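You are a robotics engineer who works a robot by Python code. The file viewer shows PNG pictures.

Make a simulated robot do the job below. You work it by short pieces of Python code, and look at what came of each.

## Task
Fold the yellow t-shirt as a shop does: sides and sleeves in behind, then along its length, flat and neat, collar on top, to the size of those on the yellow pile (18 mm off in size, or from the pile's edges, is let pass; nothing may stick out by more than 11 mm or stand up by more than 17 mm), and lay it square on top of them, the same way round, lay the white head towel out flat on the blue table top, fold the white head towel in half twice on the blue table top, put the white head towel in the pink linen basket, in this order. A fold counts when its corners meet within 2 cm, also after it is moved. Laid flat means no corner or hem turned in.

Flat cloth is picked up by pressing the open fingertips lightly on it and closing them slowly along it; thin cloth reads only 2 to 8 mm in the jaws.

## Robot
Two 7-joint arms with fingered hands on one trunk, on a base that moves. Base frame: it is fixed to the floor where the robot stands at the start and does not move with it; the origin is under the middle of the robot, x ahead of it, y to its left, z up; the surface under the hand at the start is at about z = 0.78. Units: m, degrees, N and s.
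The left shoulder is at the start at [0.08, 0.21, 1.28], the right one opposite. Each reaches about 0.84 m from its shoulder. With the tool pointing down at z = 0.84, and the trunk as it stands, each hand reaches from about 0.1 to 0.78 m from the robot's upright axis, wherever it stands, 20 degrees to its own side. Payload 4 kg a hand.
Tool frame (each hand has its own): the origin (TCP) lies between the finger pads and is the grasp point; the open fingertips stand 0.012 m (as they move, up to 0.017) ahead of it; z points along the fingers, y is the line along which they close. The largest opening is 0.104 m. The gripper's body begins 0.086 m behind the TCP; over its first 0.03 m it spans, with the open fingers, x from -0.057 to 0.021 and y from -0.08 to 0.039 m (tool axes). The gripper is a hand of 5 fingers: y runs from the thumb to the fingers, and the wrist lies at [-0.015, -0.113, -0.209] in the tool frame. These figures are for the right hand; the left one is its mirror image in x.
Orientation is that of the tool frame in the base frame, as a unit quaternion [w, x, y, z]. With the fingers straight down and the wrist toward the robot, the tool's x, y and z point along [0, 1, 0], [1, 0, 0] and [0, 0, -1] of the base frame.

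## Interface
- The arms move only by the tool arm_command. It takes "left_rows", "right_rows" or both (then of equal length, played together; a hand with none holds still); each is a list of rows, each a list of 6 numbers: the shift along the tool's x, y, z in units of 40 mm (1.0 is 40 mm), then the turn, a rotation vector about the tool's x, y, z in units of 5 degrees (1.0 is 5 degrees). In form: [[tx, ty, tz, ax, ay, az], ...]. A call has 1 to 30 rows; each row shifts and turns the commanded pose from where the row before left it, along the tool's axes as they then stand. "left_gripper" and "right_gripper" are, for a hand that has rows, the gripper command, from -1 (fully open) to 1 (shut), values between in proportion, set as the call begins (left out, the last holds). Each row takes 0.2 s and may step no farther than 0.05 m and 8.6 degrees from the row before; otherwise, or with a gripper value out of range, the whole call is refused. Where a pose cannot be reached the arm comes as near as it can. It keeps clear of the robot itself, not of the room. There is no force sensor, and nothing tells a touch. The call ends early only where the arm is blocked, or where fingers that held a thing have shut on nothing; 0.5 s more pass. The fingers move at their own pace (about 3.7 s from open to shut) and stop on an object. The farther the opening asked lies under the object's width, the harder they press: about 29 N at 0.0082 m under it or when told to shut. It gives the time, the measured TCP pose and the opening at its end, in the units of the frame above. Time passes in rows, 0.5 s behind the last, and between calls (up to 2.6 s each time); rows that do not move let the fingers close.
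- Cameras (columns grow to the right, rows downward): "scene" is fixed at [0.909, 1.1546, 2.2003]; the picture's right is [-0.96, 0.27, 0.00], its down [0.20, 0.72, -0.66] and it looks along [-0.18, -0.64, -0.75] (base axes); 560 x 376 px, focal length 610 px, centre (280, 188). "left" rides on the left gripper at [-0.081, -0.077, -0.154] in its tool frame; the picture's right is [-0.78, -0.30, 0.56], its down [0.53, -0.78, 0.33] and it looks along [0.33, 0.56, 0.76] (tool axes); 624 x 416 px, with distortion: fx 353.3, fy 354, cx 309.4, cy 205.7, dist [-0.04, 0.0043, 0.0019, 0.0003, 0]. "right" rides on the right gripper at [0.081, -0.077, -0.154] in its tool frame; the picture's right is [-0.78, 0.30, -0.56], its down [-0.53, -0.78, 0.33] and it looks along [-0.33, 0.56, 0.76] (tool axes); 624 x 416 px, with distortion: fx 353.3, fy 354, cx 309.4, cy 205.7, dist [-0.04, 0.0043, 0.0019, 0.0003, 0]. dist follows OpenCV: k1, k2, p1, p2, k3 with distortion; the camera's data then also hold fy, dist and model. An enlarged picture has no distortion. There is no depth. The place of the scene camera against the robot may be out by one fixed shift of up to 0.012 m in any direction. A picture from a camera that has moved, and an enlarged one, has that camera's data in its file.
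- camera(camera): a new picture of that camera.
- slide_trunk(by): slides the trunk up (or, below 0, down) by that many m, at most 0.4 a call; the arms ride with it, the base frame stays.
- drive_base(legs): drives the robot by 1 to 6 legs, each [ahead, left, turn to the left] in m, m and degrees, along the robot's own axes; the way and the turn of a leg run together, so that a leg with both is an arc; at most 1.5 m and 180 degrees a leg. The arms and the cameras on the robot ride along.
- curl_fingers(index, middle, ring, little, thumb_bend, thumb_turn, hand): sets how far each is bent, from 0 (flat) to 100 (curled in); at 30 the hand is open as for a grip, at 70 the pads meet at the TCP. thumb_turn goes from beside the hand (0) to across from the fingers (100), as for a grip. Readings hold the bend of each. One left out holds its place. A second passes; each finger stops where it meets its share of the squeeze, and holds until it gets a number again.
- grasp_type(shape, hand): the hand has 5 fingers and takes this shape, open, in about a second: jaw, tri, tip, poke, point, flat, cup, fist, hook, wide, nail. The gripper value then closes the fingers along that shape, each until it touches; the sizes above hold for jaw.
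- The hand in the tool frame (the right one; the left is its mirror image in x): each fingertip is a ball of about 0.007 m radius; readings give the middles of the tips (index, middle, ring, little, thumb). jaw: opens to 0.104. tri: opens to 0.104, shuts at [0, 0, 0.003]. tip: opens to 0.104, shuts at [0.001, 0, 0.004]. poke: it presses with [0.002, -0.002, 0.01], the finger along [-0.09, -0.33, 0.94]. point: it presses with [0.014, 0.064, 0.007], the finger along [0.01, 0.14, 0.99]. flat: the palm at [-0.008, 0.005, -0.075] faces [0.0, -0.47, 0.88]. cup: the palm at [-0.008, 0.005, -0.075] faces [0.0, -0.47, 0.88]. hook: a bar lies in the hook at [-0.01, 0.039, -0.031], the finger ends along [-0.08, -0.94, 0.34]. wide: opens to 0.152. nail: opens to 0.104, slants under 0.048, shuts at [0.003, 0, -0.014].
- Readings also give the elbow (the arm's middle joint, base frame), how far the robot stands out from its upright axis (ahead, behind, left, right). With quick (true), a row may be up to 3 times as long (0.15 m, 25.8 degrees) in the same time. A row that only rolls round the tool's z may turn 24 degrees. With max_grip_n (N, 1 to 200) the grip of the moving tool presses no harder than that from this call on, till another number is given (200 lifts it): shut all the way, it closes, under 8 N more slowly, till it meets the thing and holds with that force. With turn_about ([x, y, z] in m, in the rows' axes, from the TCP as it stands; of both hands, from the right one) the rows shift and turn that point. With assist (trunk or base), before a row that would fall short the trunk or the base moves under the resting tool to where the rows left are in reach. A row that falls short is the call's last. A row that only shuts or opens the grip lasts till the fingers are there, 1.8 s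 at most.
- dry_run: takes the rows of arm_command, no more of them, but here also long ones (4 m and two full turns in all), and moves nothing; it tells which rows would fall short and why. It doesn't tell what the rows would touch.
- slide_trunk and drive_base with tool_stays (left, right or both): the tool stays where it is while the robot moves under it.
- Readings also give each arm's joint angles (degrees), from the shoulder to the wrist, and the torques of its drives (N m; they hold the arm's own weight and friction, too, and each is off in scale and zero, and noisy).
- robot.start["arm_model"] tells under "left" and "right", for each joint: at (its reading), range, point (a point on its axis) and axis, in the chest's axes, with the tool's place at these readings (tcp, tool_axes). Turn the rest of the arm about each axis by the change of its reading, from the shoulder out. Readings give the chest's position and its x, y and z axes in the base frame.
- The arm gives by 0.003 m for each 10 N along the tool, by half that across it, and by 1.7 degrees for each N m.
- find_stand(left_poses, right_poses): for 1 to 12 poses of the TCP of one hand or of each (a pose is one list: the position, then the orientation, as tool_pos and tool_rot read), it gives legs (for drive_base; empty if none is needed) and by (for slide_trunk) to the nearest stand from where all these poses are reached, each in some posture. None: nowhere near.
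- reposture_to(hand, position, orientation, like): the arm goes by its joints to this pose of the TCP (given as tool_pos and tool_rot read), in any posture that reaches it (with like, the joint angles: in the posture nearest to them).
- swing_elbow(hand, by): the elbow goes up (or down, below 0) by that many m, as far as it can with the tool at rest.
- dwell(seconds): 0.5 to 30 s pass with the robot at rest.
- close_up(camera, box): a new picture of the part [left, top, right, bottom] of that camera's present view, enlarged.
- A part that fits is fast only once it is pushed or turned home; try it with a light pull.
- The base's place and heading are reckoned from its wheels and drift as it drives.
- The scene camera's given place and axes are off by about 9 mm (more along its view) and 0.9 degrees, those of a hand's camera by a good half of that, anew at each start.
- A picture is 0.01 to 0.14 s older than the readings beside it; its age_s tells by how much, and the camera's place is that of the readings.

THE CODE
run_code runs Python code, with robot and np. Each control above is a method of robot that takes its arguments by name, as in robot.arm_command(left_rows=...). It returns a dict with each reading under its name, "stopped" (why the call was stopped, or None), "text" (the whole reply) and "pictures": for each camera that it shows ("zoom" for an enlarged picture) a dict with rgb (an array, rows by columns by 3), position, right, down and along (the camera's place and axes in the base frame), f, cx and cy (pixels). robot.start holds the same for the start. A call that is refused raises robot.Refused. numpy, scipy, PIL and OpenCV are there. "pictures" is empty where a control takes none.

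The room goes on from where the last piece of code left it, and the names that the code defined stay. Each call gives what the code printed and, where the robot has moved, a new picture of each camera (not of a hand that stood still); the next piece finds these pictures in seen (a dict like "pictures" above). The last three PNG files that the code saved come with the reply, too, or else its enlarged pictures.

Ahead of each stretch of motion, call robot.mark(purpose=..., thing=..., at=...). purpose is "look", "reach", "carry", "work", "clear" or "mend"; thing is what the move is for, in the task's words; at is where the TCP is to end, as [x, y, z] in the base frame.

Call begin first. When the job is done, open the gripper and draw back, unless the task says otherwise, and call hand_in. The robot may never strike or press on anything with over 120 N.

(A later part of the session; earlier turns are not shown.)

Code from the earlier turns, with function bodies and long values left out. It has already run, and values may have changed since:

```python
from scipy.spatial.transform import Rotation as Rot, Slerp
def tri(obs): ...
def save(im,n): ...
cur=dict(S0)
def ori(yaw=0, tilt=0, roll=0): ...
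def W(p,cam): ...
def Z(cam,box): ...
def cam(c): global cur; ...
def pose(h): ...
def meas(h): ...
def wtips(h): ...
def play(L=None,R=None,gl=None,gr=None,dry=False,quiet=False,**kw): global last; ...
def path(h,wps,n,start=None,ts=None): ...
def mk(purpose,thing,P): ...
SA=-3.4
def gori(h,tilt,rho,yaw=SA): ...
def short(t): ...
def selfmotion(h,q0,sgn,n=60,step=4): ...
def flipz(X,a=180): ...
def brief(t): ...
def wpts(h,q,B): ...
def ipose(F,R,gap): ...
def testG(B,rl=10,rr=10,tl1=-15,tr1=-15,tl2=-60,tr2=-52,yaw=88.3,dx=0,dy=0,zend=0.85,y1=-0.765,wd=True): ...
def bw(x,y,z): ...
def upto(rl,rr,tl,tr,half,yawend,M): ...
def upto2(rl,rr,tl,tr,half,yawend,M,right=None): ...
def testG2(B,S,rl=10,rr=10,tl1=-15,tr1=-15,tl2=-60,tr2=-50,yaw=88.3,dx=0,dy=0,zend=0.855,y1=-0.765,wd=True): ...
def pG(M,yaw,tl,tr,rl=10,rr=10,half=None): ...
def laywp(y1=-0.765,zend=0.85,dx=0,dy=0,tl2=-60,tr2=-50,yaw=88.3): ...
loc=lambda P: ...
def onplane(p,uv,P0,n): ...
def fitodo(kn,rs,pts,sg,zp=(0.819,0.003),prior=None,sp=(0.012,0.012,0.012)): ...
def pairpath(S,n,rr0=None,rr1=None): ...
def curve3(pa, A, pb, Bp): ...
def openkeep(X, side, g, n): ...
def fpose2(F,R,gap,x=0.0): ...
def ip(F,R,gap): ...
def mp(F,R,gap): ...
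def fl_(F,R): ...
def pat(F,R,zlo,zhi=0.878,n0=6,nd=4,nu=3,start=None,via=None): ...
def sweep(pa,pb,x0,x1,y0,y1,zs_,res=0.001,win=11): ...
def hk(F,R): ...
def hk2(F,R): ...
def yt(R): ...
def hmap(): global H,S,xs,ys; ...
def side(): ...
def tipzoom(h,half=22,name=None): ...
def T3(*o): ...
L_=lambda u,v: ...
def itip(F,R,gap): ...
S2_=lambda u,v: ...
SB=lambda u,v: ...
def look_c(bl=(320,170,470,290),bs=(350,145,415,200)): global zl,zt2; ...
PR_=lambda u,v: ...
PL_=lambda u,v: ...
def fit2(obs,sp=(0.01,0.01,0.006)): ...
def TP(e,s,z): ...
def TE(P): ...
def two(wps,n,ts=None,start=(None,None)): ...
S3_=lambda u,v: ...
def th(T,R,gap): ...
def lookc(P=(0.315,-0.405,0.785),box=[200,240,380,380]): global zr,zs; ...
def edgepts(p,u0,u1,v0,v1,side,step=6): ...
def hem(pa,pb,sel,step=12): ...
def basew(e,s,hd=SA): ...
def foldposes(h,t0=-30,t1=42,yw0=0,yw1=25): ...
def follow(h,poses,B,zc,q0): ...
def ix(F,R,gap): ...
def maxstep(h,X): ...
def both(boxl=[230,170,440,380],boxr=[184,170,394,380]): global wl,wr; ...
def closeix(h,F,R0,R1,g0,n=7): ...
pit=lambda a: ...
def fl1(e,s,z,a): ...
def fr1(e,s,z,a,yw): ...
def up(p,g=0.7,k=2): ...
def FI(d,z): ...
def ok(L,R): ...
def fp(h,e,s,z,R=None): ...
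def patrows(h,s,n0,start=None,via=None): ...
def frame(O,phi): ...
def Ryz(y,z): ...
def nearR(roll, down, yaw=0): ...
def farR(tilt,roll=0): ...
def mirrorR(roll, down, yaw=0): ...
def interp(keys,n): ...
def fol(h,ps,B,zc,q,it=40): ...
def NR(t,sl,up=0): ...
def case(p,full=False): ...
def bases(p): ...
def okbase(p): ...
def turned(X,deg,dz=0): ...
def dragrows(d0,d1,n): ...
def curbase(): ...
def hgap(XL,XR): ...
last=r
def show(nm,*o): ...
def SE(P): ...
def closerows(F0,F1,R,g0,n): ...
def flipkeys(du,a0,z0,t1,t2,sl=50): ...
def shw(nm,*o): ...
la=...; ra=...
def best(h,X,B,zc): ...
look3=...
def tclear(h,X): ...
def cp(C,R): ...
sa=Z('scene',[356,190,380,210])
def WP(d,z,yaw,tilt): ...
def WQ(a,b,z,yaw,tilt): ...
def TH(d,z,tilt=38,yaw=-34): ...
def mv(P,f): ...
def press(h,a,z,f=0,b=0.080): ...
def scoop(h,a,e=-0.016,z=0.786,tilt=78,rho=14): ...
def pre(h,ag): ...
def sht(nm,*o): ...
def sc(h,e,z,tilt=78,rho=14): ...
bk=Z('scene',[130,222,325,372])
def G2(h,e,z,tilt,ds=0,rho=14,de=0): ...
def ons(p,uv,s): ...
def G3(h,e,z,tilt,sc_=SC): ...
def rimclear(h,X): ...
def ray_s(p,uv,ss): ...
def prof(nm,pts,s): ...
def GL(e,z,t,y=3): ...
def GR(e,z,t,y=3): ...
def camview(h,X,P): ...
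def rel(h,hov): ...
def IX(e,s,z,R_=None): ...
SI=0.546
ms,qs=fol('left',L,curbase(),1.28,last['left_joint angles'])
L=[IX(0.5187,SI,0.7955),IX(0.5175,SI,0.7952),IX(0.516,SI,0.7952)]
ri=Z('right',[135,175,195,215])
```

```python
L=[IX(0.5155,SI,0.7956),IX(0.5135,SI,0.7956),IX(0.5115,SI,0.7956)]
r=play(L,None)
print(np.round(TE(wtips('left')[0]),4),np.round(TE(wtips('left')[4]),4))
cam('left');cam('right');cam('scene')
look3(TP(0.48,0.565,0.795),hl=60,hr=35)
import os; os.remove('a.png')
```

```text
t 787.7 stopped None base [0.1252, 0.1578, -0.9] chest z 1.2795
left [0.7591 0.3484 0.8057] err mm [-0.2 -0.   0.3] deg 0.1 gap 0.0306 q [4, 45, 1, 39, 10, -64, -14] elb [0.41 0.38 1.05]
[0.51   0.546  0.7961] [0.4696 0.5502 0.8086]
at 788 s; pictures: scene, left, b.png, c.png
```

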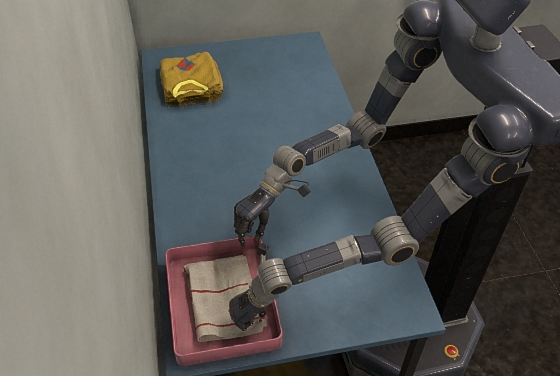

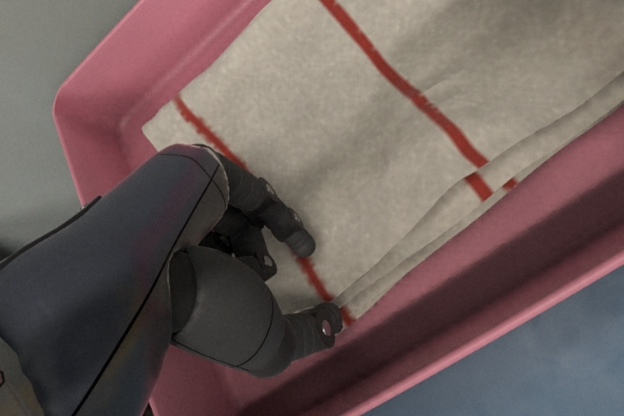

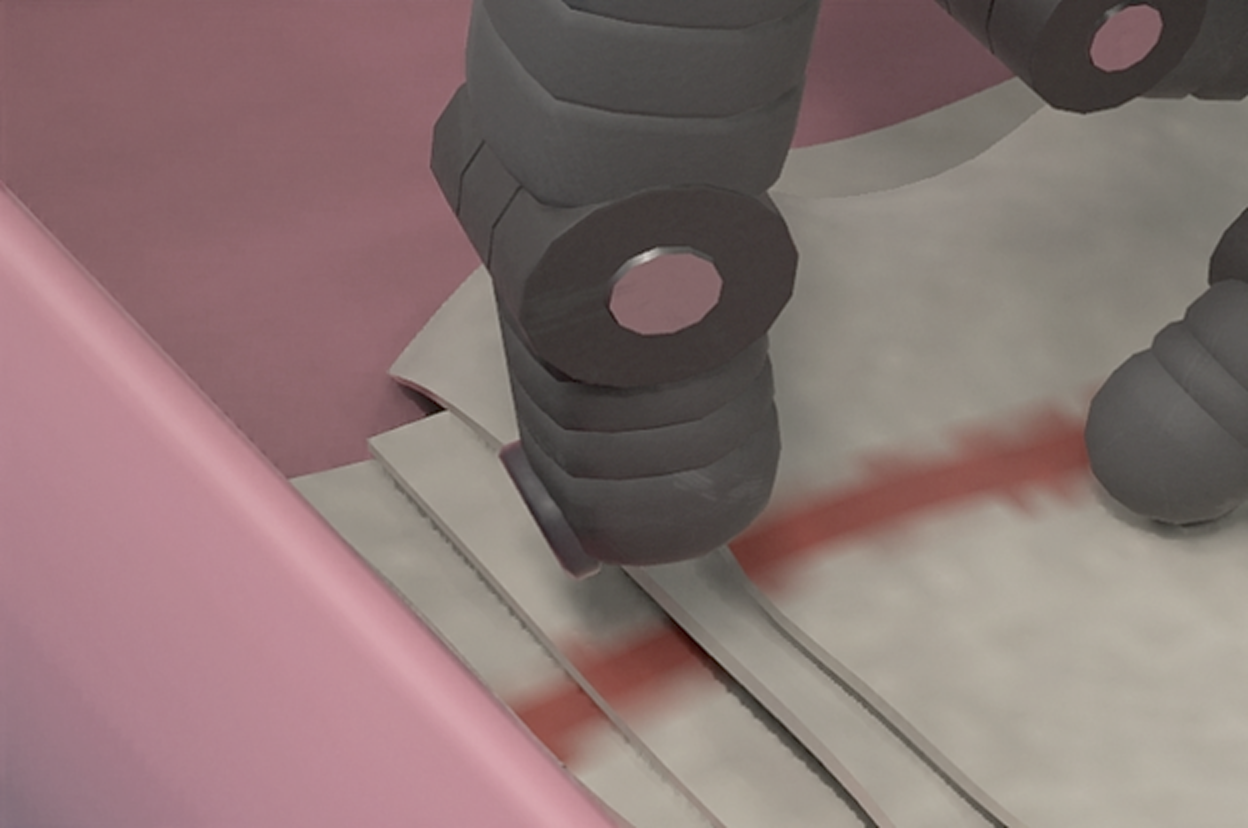

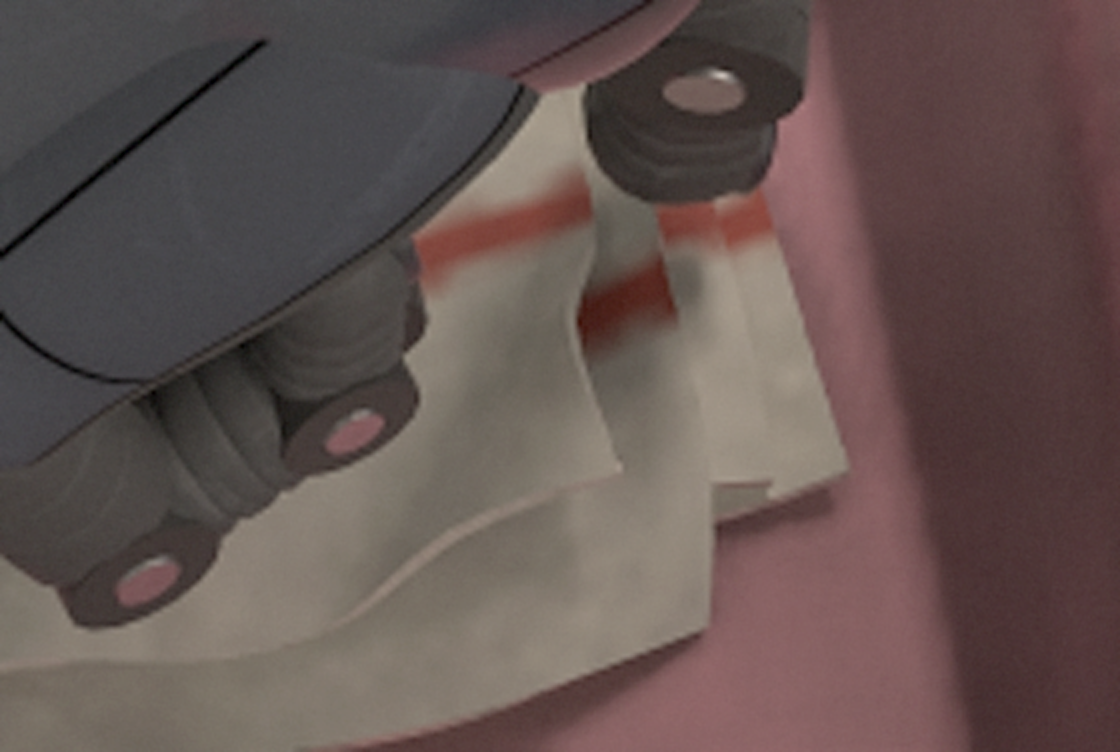

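```python
L=[IX(0.5110,SI,0.7952),IX(0.509,SI,0.7952),IX(0.5065,SI,0.7952)]
r=play(L,None)
print(np.round(TE(wtips('left')[0]),5),np.round(TE(wtips('left')[4]),4))
cam('left');cam('right');cam('scene')
look3(TP(0.48,0.565,0.795),hl=60,hr=35)
os.remove('a.png')
```

```text
t 788.7 stopped None base [0.1252, 0.1578, -0.9] chest z 1.2795
left [0.754  0.3486 0.8053] err mm [-0.3 -0.1  0.3] deg 0.1 gap 0.0306 q [4, 43, 1, 41, 10, -65, -13] elb [0.4  0.38 1.05]
[0.50492 0.54589 0.79574] [0.4645 0.5501 0.8082]
at 789 s; pictures: scene, left, b.png, c.png
```

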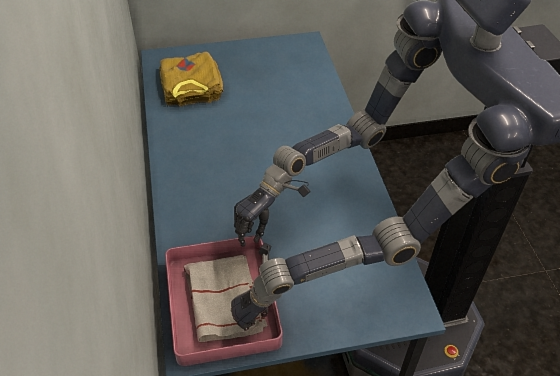

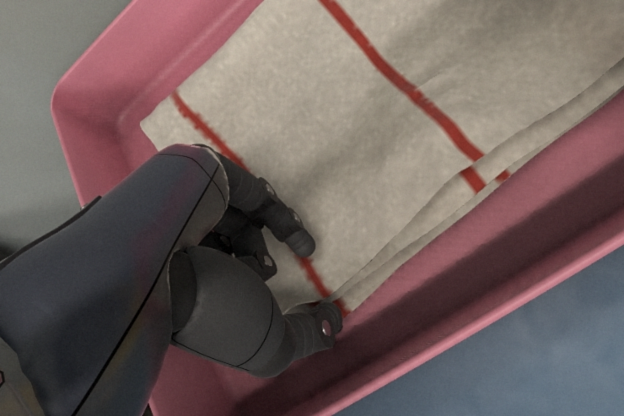

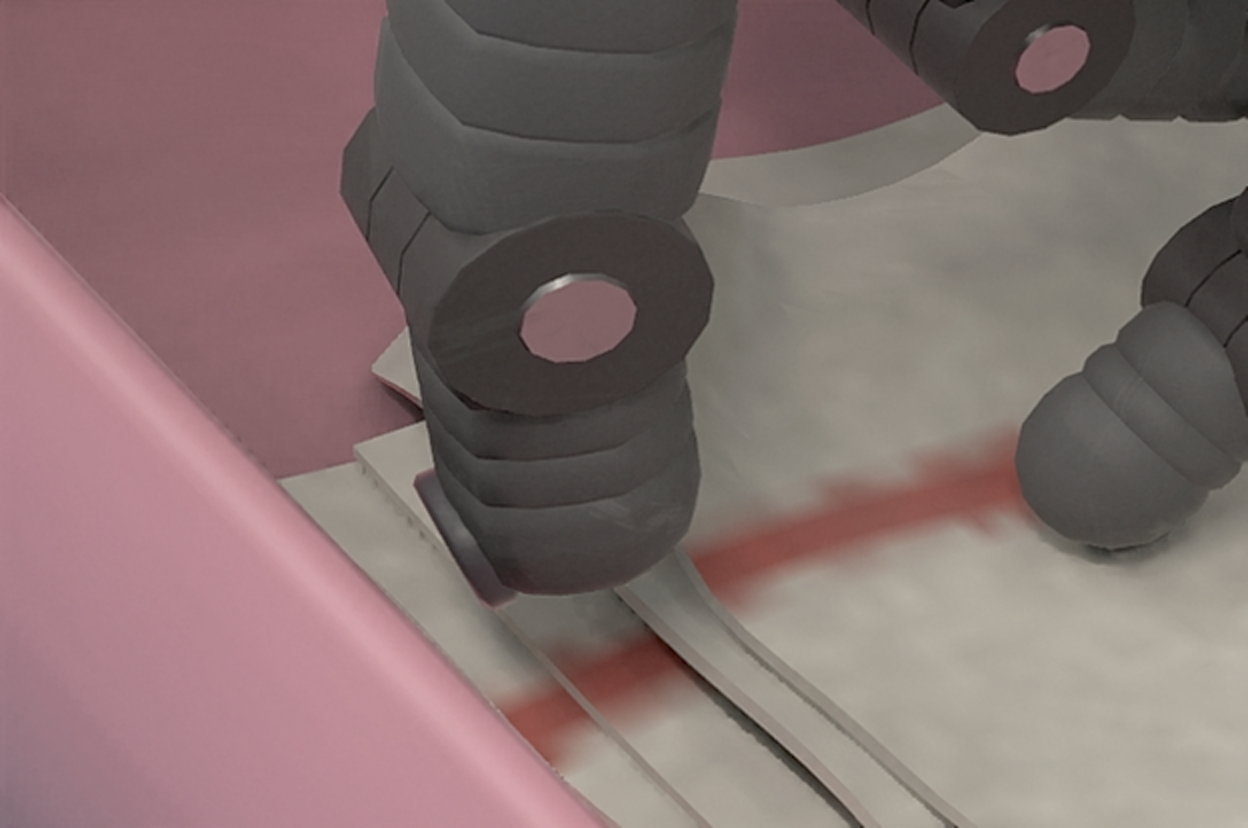

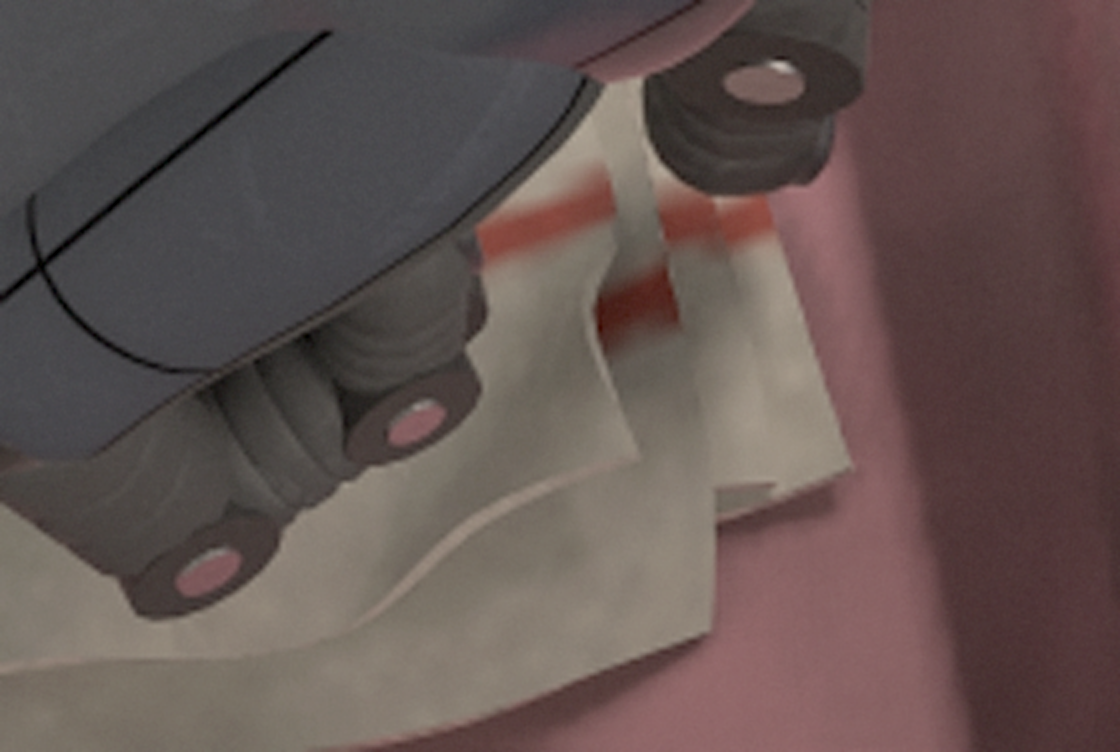

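```python
L=path('left',[IX(0.506,SI,0.806),IX(0.515,0.556,0.835,ori(SA-4,-9,-3)),(TP(0.495,0.580,0.862),ori(SA,0,0))],7)
print([rimclear('left',X)[0] for X in L])
if ok(L,None):
    mk('mend','white head towel',L[-1][0])
    r=play(L,None)
    r=robot.grasp_type(shape='poke',hand='left'); last=r
    print(np.round(last['left_fingertips'],4)); print([np.round(TE(p),3).tolist() for p in wtips('left')])
    cam('left');cam('right');cam('scene')
    look3(TP(0.48,0.575,0.795),hl=50,hr=35)
```

```text
[0.026, 0.027, 0.034, 0.039, 0.043, 0.045, 0.046]
t 790.6 stopped None base [0.1252, 0.1578, -0.9] chest z 1.2795
left [0.7646 0.3793 0.8613] err mm [-0.5 -0.3 -0.7] deg 0.3 gap 0.0306 q [6, 32, 0, 65, 6, -61, -10] elb [0.35 0.38 1.01]
[[-0.0015  0.0022  0.0043]
 [ 0.0084 -0.0048 -0.0425]
 [ 0.024  -0.007  -0.0494]
 [ 0.0387 -0.0089 -0.0567]
 [-0.0123 -0.001  -0.0373]]
[[0.497, 0.578, 0.857], [0.49, 0.588, 0.904], [0.488, 0.604, 0.911], [0.486, 0.618, 0.918], [0.494, 0.567, 0.899]]
at 792 s; pictures: scene, left, a.png, b.png, c.png
```

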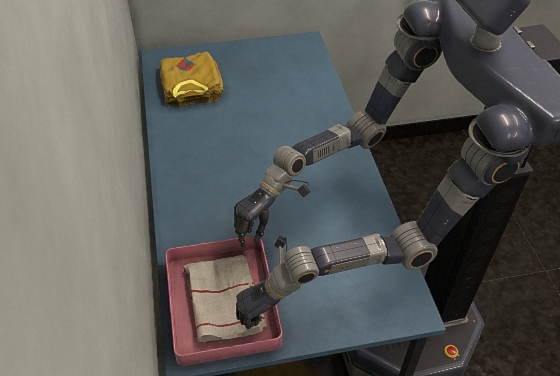

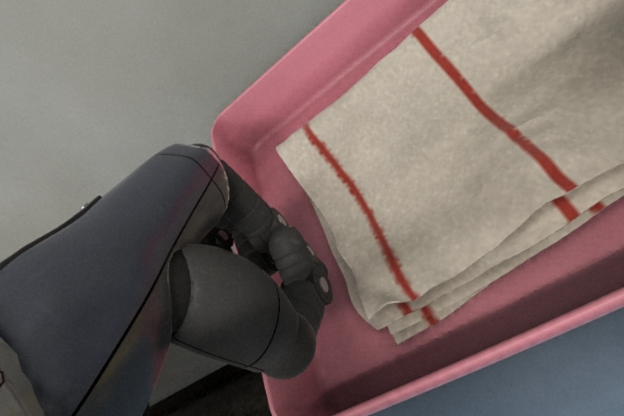

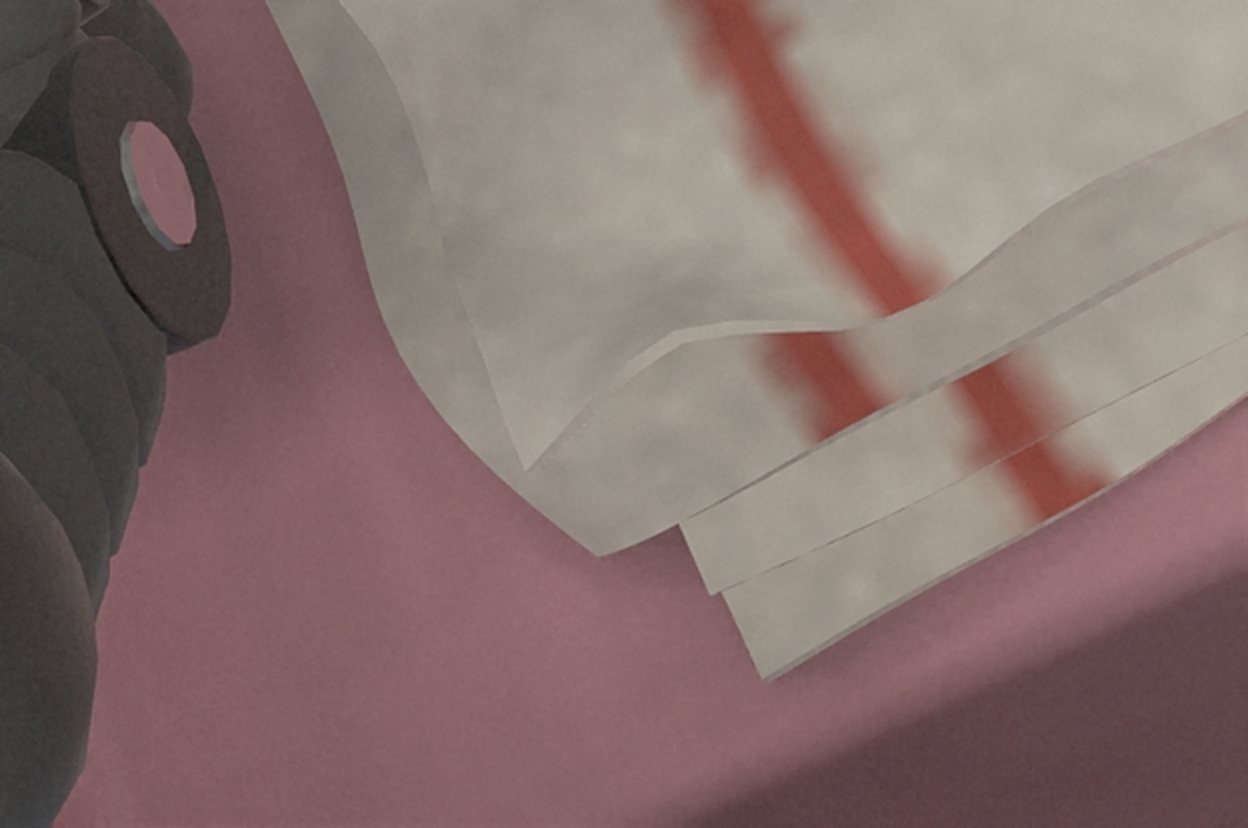

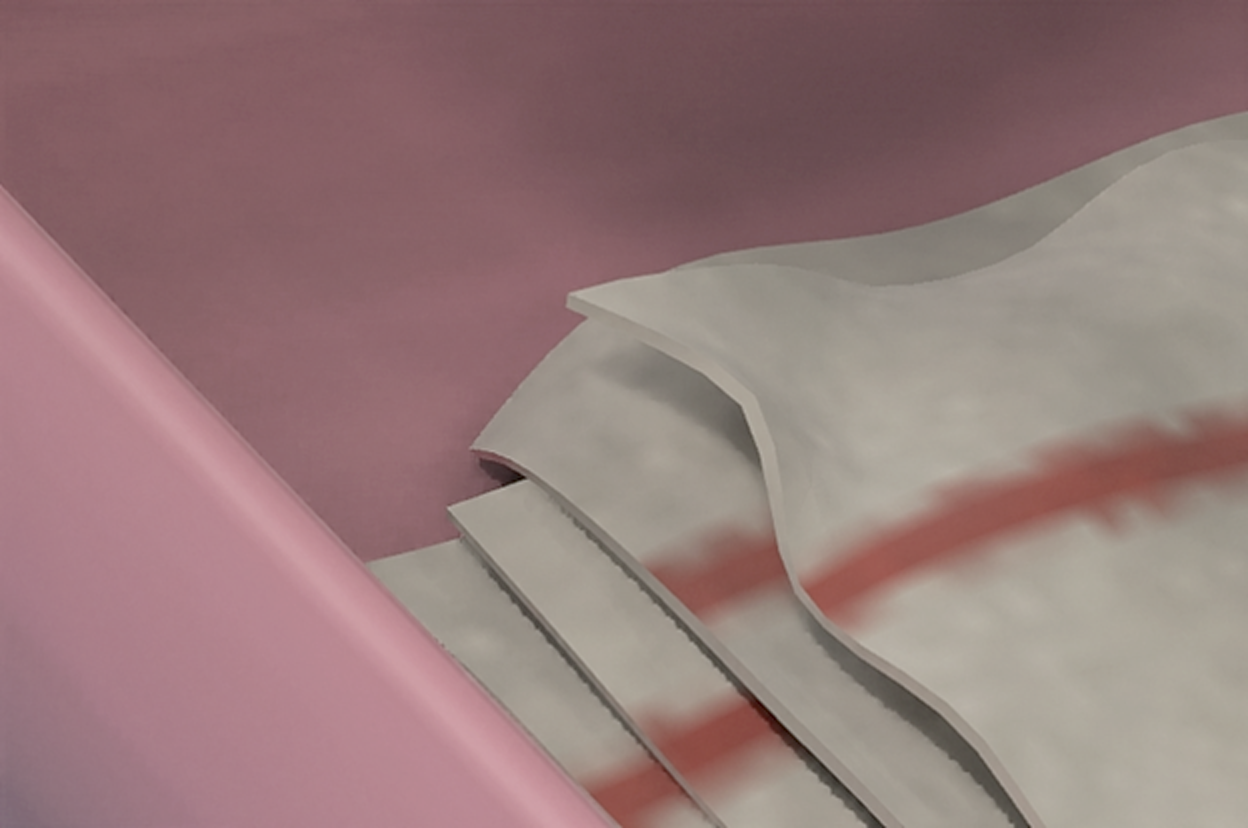

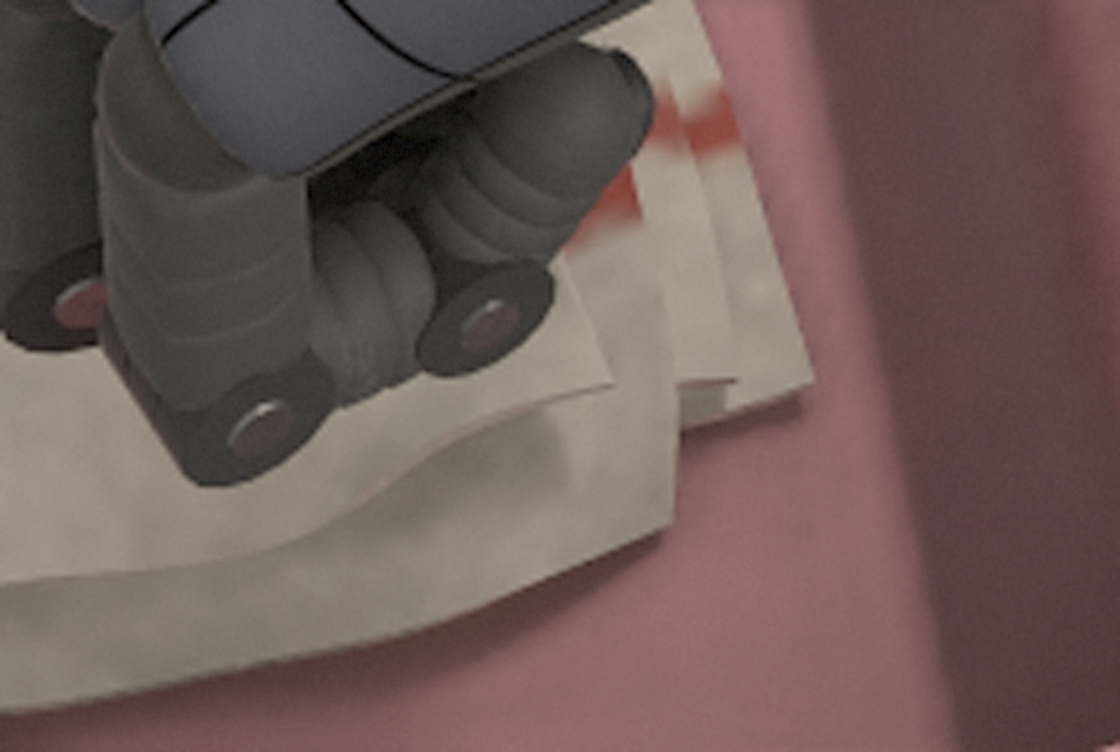

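```python
a=sht('RO',(la,(526,469)),(ra,(568,300)),(sa,(614,384)))
b=sht('RI',(la,(598,556)),(ra,(472,450)),(sa,(672,521)))
c=sht('LT',(la,(712,595)),(ra,(448,510)),(sa,(736,381)))
d=sht('LB',(la,(765,681)),(sa,(814,383)))
def dists():
    P4=np.array([a,b,c,d]); print((np.linalg.norm(P4[:,None]-P4[None],axis=2)*1000).round(1)); print((np.linalg.norm(P4[:,None,:2]-P4[None,:,:2],axis=2)*1000).round(1))
dists()
def cv(pA,ptsA,pB,ptsB):
    ptsB=np.array(ptsB,float); tt=np.linspace(0,len(ptsB)-1,60); Q=np.array([np.interp(tt,range(len(ptsB)),ptsB[:,i]) for i in(0,1)]).T
    for u in ptsA:
        o=[tri([(pA,np.array(u)/2),(pB,q/2)]) for q in Q]; k=int(np.argmin([max(x[1]) for x in o])); print(u,np.round(TE(o[k][0]),4),round(max(o[k][1])*1000,1))
print('RI hem'); cv(la,[(480,465),(400,355),(358,220),(320,100),(268,0)],sa,[(672,521),(450,615),(300,662),(150,692),(0,715),(-200,745)])
print('RO hem'); cv(la,[(480,360),(440,230),(405,100),(345,0)],sa,[(614,384),(520,405),(430,450),(350,510),(280,545),(150,570),(0,583)])
```

```text
RO [0.4772 0.5802 0.8047] [0.3 0.4 0.4]
RI [0.4731 0.584  0.7874] [0.2 0.5 0.4]
LT [0.4659 0.5749 0.7922] [0.2 0.4 0.2]
LB [0.459  0.5748 0.7894] [0. 0.]
[[ 0.  18.2 17.7 24.3]
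 [18.2  0.  12.6 16.9]
 [17.7 12.6  0.   7.4]
 [24.3 16.9  7.4  0. ]]
[[ 0.   5.5 12.5 18.9]
 [ 5.5  0.  11.6 16.8]
 [12.5 11.6  0.   6.8]
 [18.9 16.8  6.8  0. ]]
RI hem
(480, 465) [0.4829 0.589  0.7915] 0.2
(400, 355) [0.4939 0.5919 0.7919] 0.1
(358, 220) [0.507  0.592  0.7891] 0.0
(320, 100) [0.5188 0.5916 0.788 ] 0.2
(268, 0) [0.5294 0.5921 0.7893] 0.1
RO hem
(480, 360) [0.4865 0.5808 0.8039] 0.1
(440, 230) [0.5004 0.5828 0.7955] 0.1
(405, 100) [0.5131 0.5826 0.7919] 0.2
(345, 0) [0.5237 0.5833 0.7938] 0.2
at 792 s; pictures: none, as the robot has not moved
```

```python
RP=gori('left',0,-18,yaw=SA-8)
def PK(e,s,z,R_=None):
    R_=RP if R_ is None else R_
    return (TP(e,s,z)-R_.apply([-0.0015,0.0022,0.0043]),R_)
ENVP=np.array([[0.043,0.02,-0.035,0.01],[0.027,0.025,-0.025,0.01],[0.0387,-0.009,-0.057,0.008],[0.043,-0.002,-0.04,0.009],[0.045,0.02,-0.08,0.014],[-0.012,-0.02,-0.035,0.012],[-0.005,-0.04,-0.06,0.015],[0,-0.04,-0.09,0.02],[0.035,-0.056,-0.105,0.024],[-0.012,-0.001,-0.037,0.008]])
def bclear(X,E=ENVP):
    o=[]
    for q_,r_ in zip(X[0]+X[1].apply(E[:,:3]),E[:,3]):
        e,s,z=TE(q_); dz=max(z-0.836,0); de=max(e-0.436,0.429-e,0); ds=max(0.635-s,s-0.642,0)
        o.append(round(float(np.hypot(min(de,ds),dz)-r_),3))
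    return o
Xa,Xb=PK(0.503,0.5872,0.7878),PK(0.489,0.5872,0.7878)
print(bclear(Xa),bclear(Xb),hgap(Xb,pose('right')),np.round(TE(Xb[0]+Xb[1].apply(ENVP[9,:3])),3))
L=path('left',[PK(0.503,0.5872,0.815),PK(0.503,0.5872,0.797)],8)+[PK(0.503,0.5872,0.7915),PK(0.503,0.5872,0.7885),PK(0.5025,0.5872,0.788),PK(0.5005,0.5872,0.788),PK(0.498,0.5872,0.788)]
ms,qs=fol('left',L,curbase(),1.28,last['left_joint angles']); print([round(float(m[0])) for m in ms])
if min(bclear(Xb))>0.005 and hgap(Xb,pose('right'))>0.012 and ok(L,None):
    mk('mend','white head towel',Xb[0])
    r=play(L,None)
    print(np.round(TE(wtips('left')[0]),4))
    cam('left');cam('right');cam('scene')
    look3(TP(0.48,0.575,0.795),hl=65,hr=35)
```

```text
[0.011, 0.023, 0.027, 0.011, 0.042, 0.03, 0.01, 0.027, 0.044, 0.053] [0.011, 0.023, 0.027, 0.011, 0.042, 0.016, -0.001, 0.023, 0.043, 0.039] 0.07451315409975208 [0.483 0.565 0.824]
[56, 57, 58, 58, 57, 55, 53, 51, 50, 49, 50, 50, 51]
at 792 s; pictures: none, as the robot has not moved
```

```python
RP=gori('left',-6,-16,yaw=SA-18)
Xa,Xb=PK(0.503,0.5872,0.7878),PK(0.489,0.5872,0.7878)
print(bclear(Xa),bclear(Xb),hgap(Xb,pose('right')))
L=path('left',[PK(0.503,0.5872,0.815),PK(0.503,0.5872,0.797)],8)+[PK(0.503,0.5872,0.7915),PK(0.503,0.5872,0.7885),PK(0.5025,0.5872,0.788),PK(0.5005,0.5872,0.788),PK(0.498,0.5872,0.788)]
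ms,qs=fol('left',L,curbase(),1.28,last['left_joint angles']); print([round(float(m[0])) for m in ms])
if min(bclear(Xb))>0.005 and hgap(Xb,pose('right'))>0.012 and ok(L,None):
    mk('mend','white head towel',Xb[0])
    r=play(L,None)
    print(np.round(TE(wtips('left')[0]),4))
    cam('left');cam('right');cam('scene')
    look3(TP(0.48,0.575,0.795),hl=65,hr=35)
```

```text
[0.015, 0.028, 0.026, 0.011, 0.042, 0.031, 0.016, 0.035, 0.053, 0.053] [0.015, 0.028, 0.026, 0.011, 0.042, 0.017, 0.006, 0.029, 0.049, 0.039] 0.09147976095434625
[55, 55, 56, 55, 53, 51, 49, 47, 45, 45, 45, 46, 46]
t 795.3 stopped None base [0.1253, 0.1578, -0.9] chest z 1.2795
left [0.7688 0.387  0.7961] err mm [ 1.8 -0.5  3.3] deg 0.4 gap 0.0 q [6, 34, -6, 52, 2, -50, -27] elb [0.36 0.38 1.02]
[0.4967 0.587  0.7925]
at 795 s; pictures: scene, left, a.png, b.png, c.png
```

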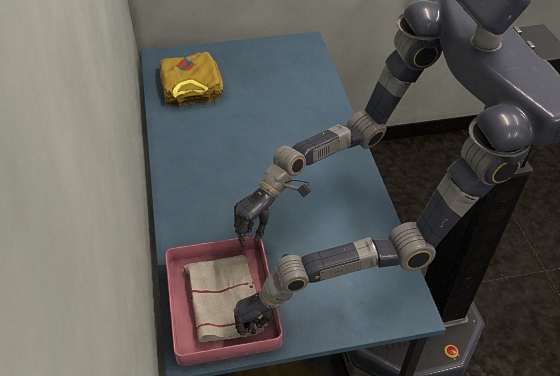

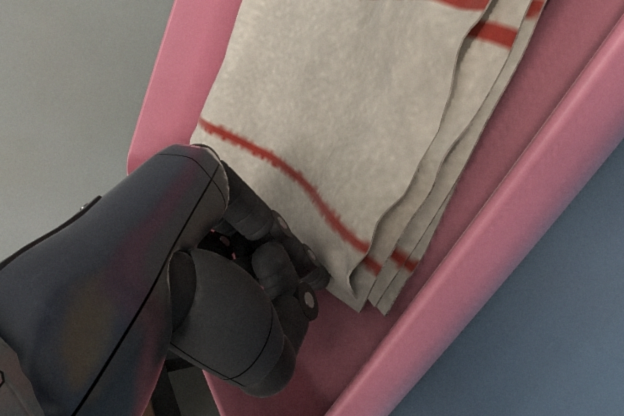

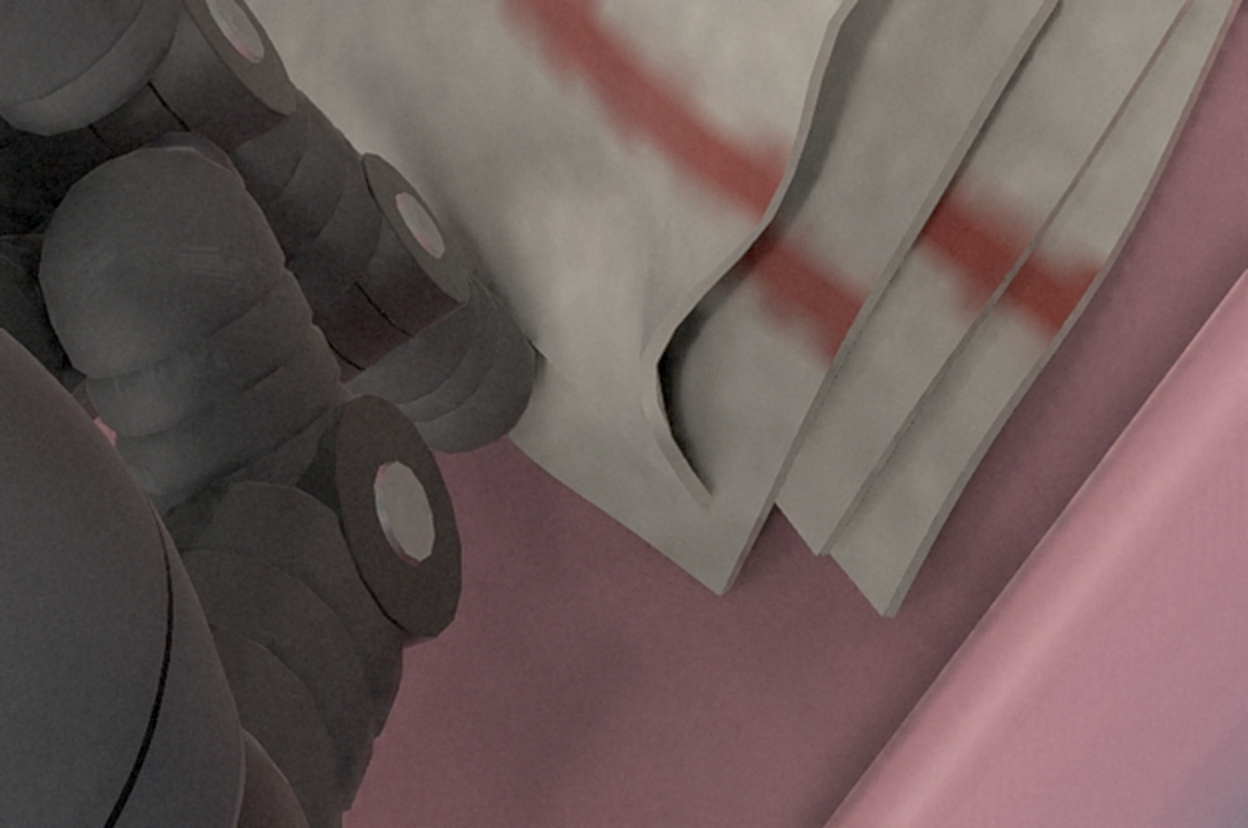

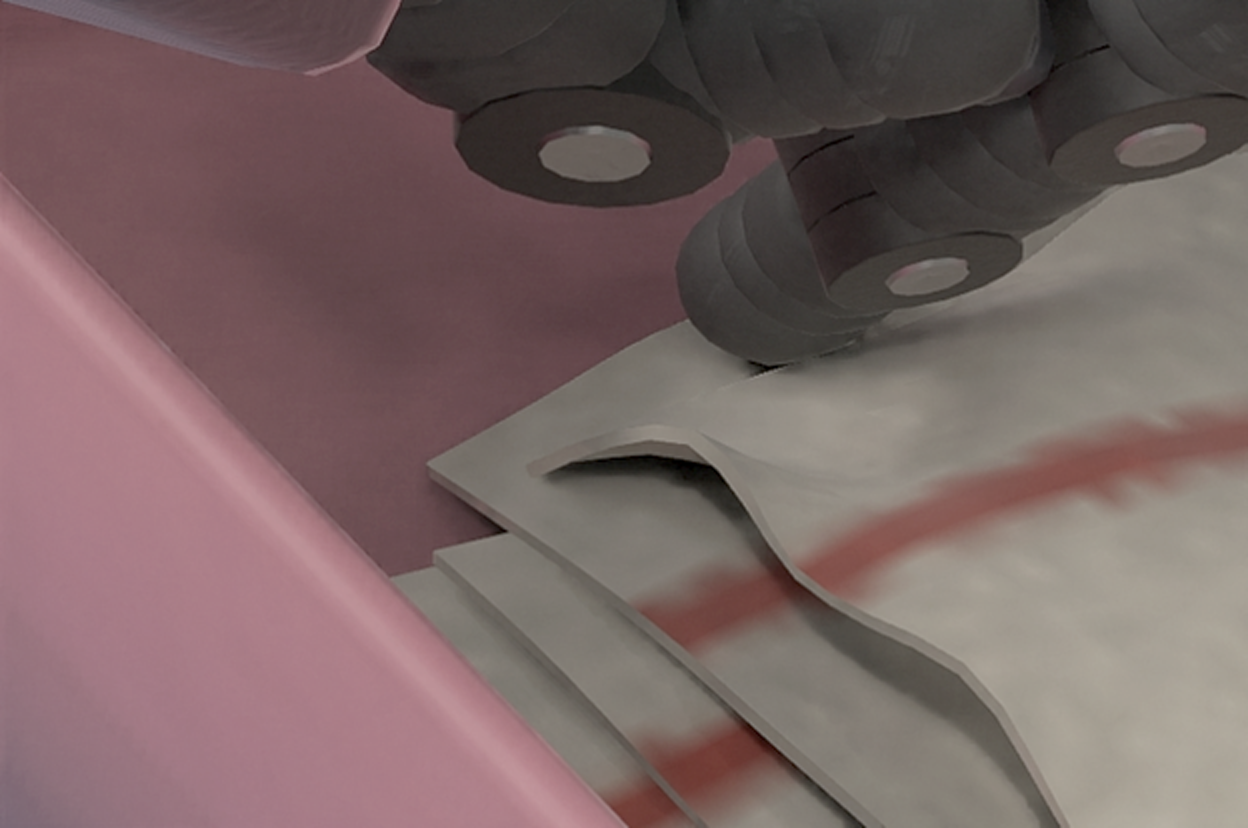

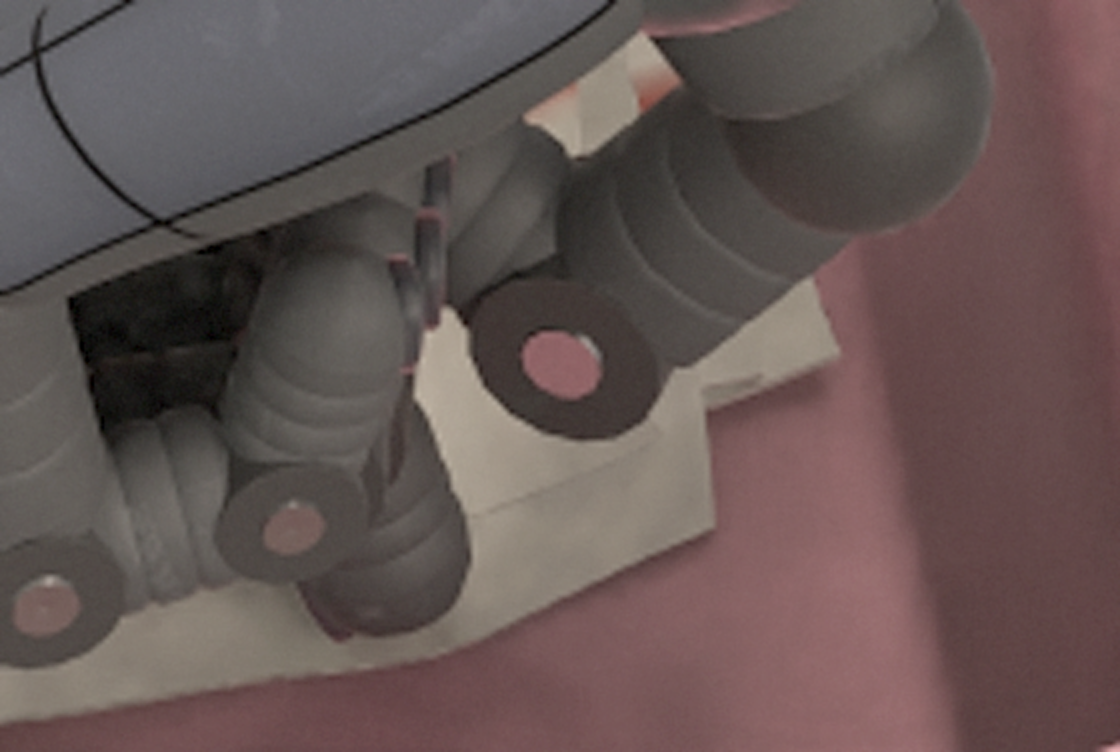

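```python
a=sht('RO',(la,(708,503)),(ra,(531,470)))
b=sht('RI',(la,(724,594)),(ra,(428,468)),(sa,(714,526)))
c=sht('LT',(la,(821,553)),(ra,(434,555)))
d=sht('LB',(la,(890,615)),(sa,(841,353)))
dists()
bk2=Z('scene',[130,222,325,372])
for nm,p in(('before',bk),('now',bk2)):
    g=p['rgb'].astype(float); m=(g[...,0]-g[...,2])
    print(nm,[int(np.argmax(m[y,100:200]>15))+100 for y in(120,200,300)],[int(376-np.argmax(m[::-1,x]>15)) for x in(200,300)])
```

```text
RO [0.4724 0.5766 0.7917] [0.5 0.5]
RI [0.4696 0.5845 0.7862] [0.4 0.6 0.2]
LT [0.463  0.5726 0.7909] [0.4 0.4]
LB [0.4564 0.5726 0.7895] [0. 0.]
[[ 0.  10.  10.2 16.6]
 [10.   0.  14.4 18.1]
 [10.2 14.4  0.   6.8]
 [16.6 18.1  6.8  0. ]]
[[ 0.   8.3 10.2 16.5]
 [ 8.3  0.  13.6 17.8]
 [10.2 13.6  0.   6.6]
 [16.5 17.8  6.6  0. ]]
before [127, 134, 143] [356, 338]
now [127, 134, 143] [356, 338]
at 795 s; pictures: 2057_zoom.png
```

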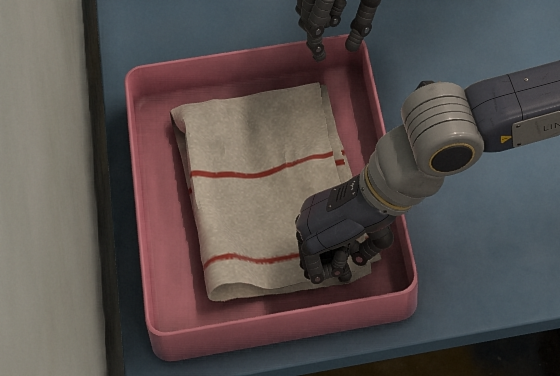

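```python
lf=W(cur['left'],'left')
M=T3((lf,np.array((270,370))),(sa,np.array((872,112))/2)); print(np.round(TE(M[0]),4),M[1])
Pm,Rm=meas('left') if callable(meas) else None
mt=Rm.inv().apply(M[0]-Pm); print('MCP tool',mt.round(4))
J=T3((la,np.array((395,520))/2),(sa,np.array((565,362))/2),(ra,np.array((594,120))/2)); print('IP',np.round(TE(J[0]),4),J[1],Rm.inv().apply(J[0]-Pm).round(4))
ENVP[6]=[*mt,0.0125]
for yaw,t,rho in((-18,-6,-16),(-30,-8,-14),(-40,-8,-10),(-45,-5,-8)):
    R_=gori('left',t,rho,yaw=SA+yaw); X=PK(0.477,0.5895,0.790,R_)
    ms,qs=fol('left',[X],curbase(),1.28,last['left_joint angles'])
    print((yaw,t,rho),bclear(X),round(float(ms[0][0])))
```

```text
[0.455  0.5859 0.8504] [0.8 0.8]
MCP tool [-0.0002 -0.0459 -0.0521]
IP [0.4806 0.584  0.8159] [1.4 0.7 1.2] [-0.0034 -0.0176 -0.0199]
(-18, -6, -16) [0.012, 0.025, 0.026, 0.01, 0.043, 0.005, 0.001, 0.029, 0.051, 0.027] 54
(-30, -8, -14) [0.019, 0.031, 0.026, 0.012, 0.045, 0.004, 0.003, 0.031, 0.052, 0.025] 50
(-40, -8, -10) [0.023, 0.035, 0.023, 0.011, 0.045, 0.005, 0.004, 0.033, 0.051, 0.023] 44
(-45, -5, -8) [0.024, 0.037, 0.021, 0.01, 0.044, 0.004, 0.003, 0.032, 0.048, 0.022] 42
at 795 s; pictures: none, as the robot has not moved
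```

```python
ENVP[5]=[-0.0034,-0.0176,-0.0199,0.011]
R2=gori('left',-11,-12,yaw=SA-34)
print(bclear(PK(0.479,0.590,0.790,R2)))
R1=interp((np.zeros(3),RP),(np.zeros(3),R2),4) if False else Slerp([0,1],Rot.concatenate([RP,R2]))
L=[PK(0.498,0.5872,0.793),PK(0.4975,0.5878,0.7965,R1(0.15)),PK(0.4955,0.589,0.797,R1(0.45)),PK(0.4935,0.590,0.7965,R1(0.8)),PK(0.4925,0.5903,0.794,R2),PK(0.492,0.5903,0.7912,R2),PK(0.4915,0.5903,0.7902,R2),PK(0.4895,0.5903,0.7902,R2),PK(0.4875,0.5903,0.7902,R2)]
if ok(L,None):
    mk('mend','white head towel',PK(0.479,0.590,0.790,R2)[0])
    r=play(L,None)
    print(np.round(TE(wtips('left')[0]),4))
    cam('left');cam('right');cam('scene')
    look3(TP(0.475,0.578,0.792),hl=55,hr=30)
```

```text
[0.021, 0.033, 0.025, 0.012, 0.044, 0.016, 0.006, 0.035, 0.055, 0.028]
t 797.6 stopped None base [0.1252, 0.1578, -0.9] chest z 1.2795
left [0.7574 0.3913 0.7958] err mm [-0.1 -0.3  0.7] deg 0.3 gap 0.0 q [10, 38, -7, 48, 16, -58, -50] elb [0.38 0.4  1.03]
[0.4846 0.591  0.7924]
at 798 s; pictures: scene, left, a.png, b.png, c.png
```

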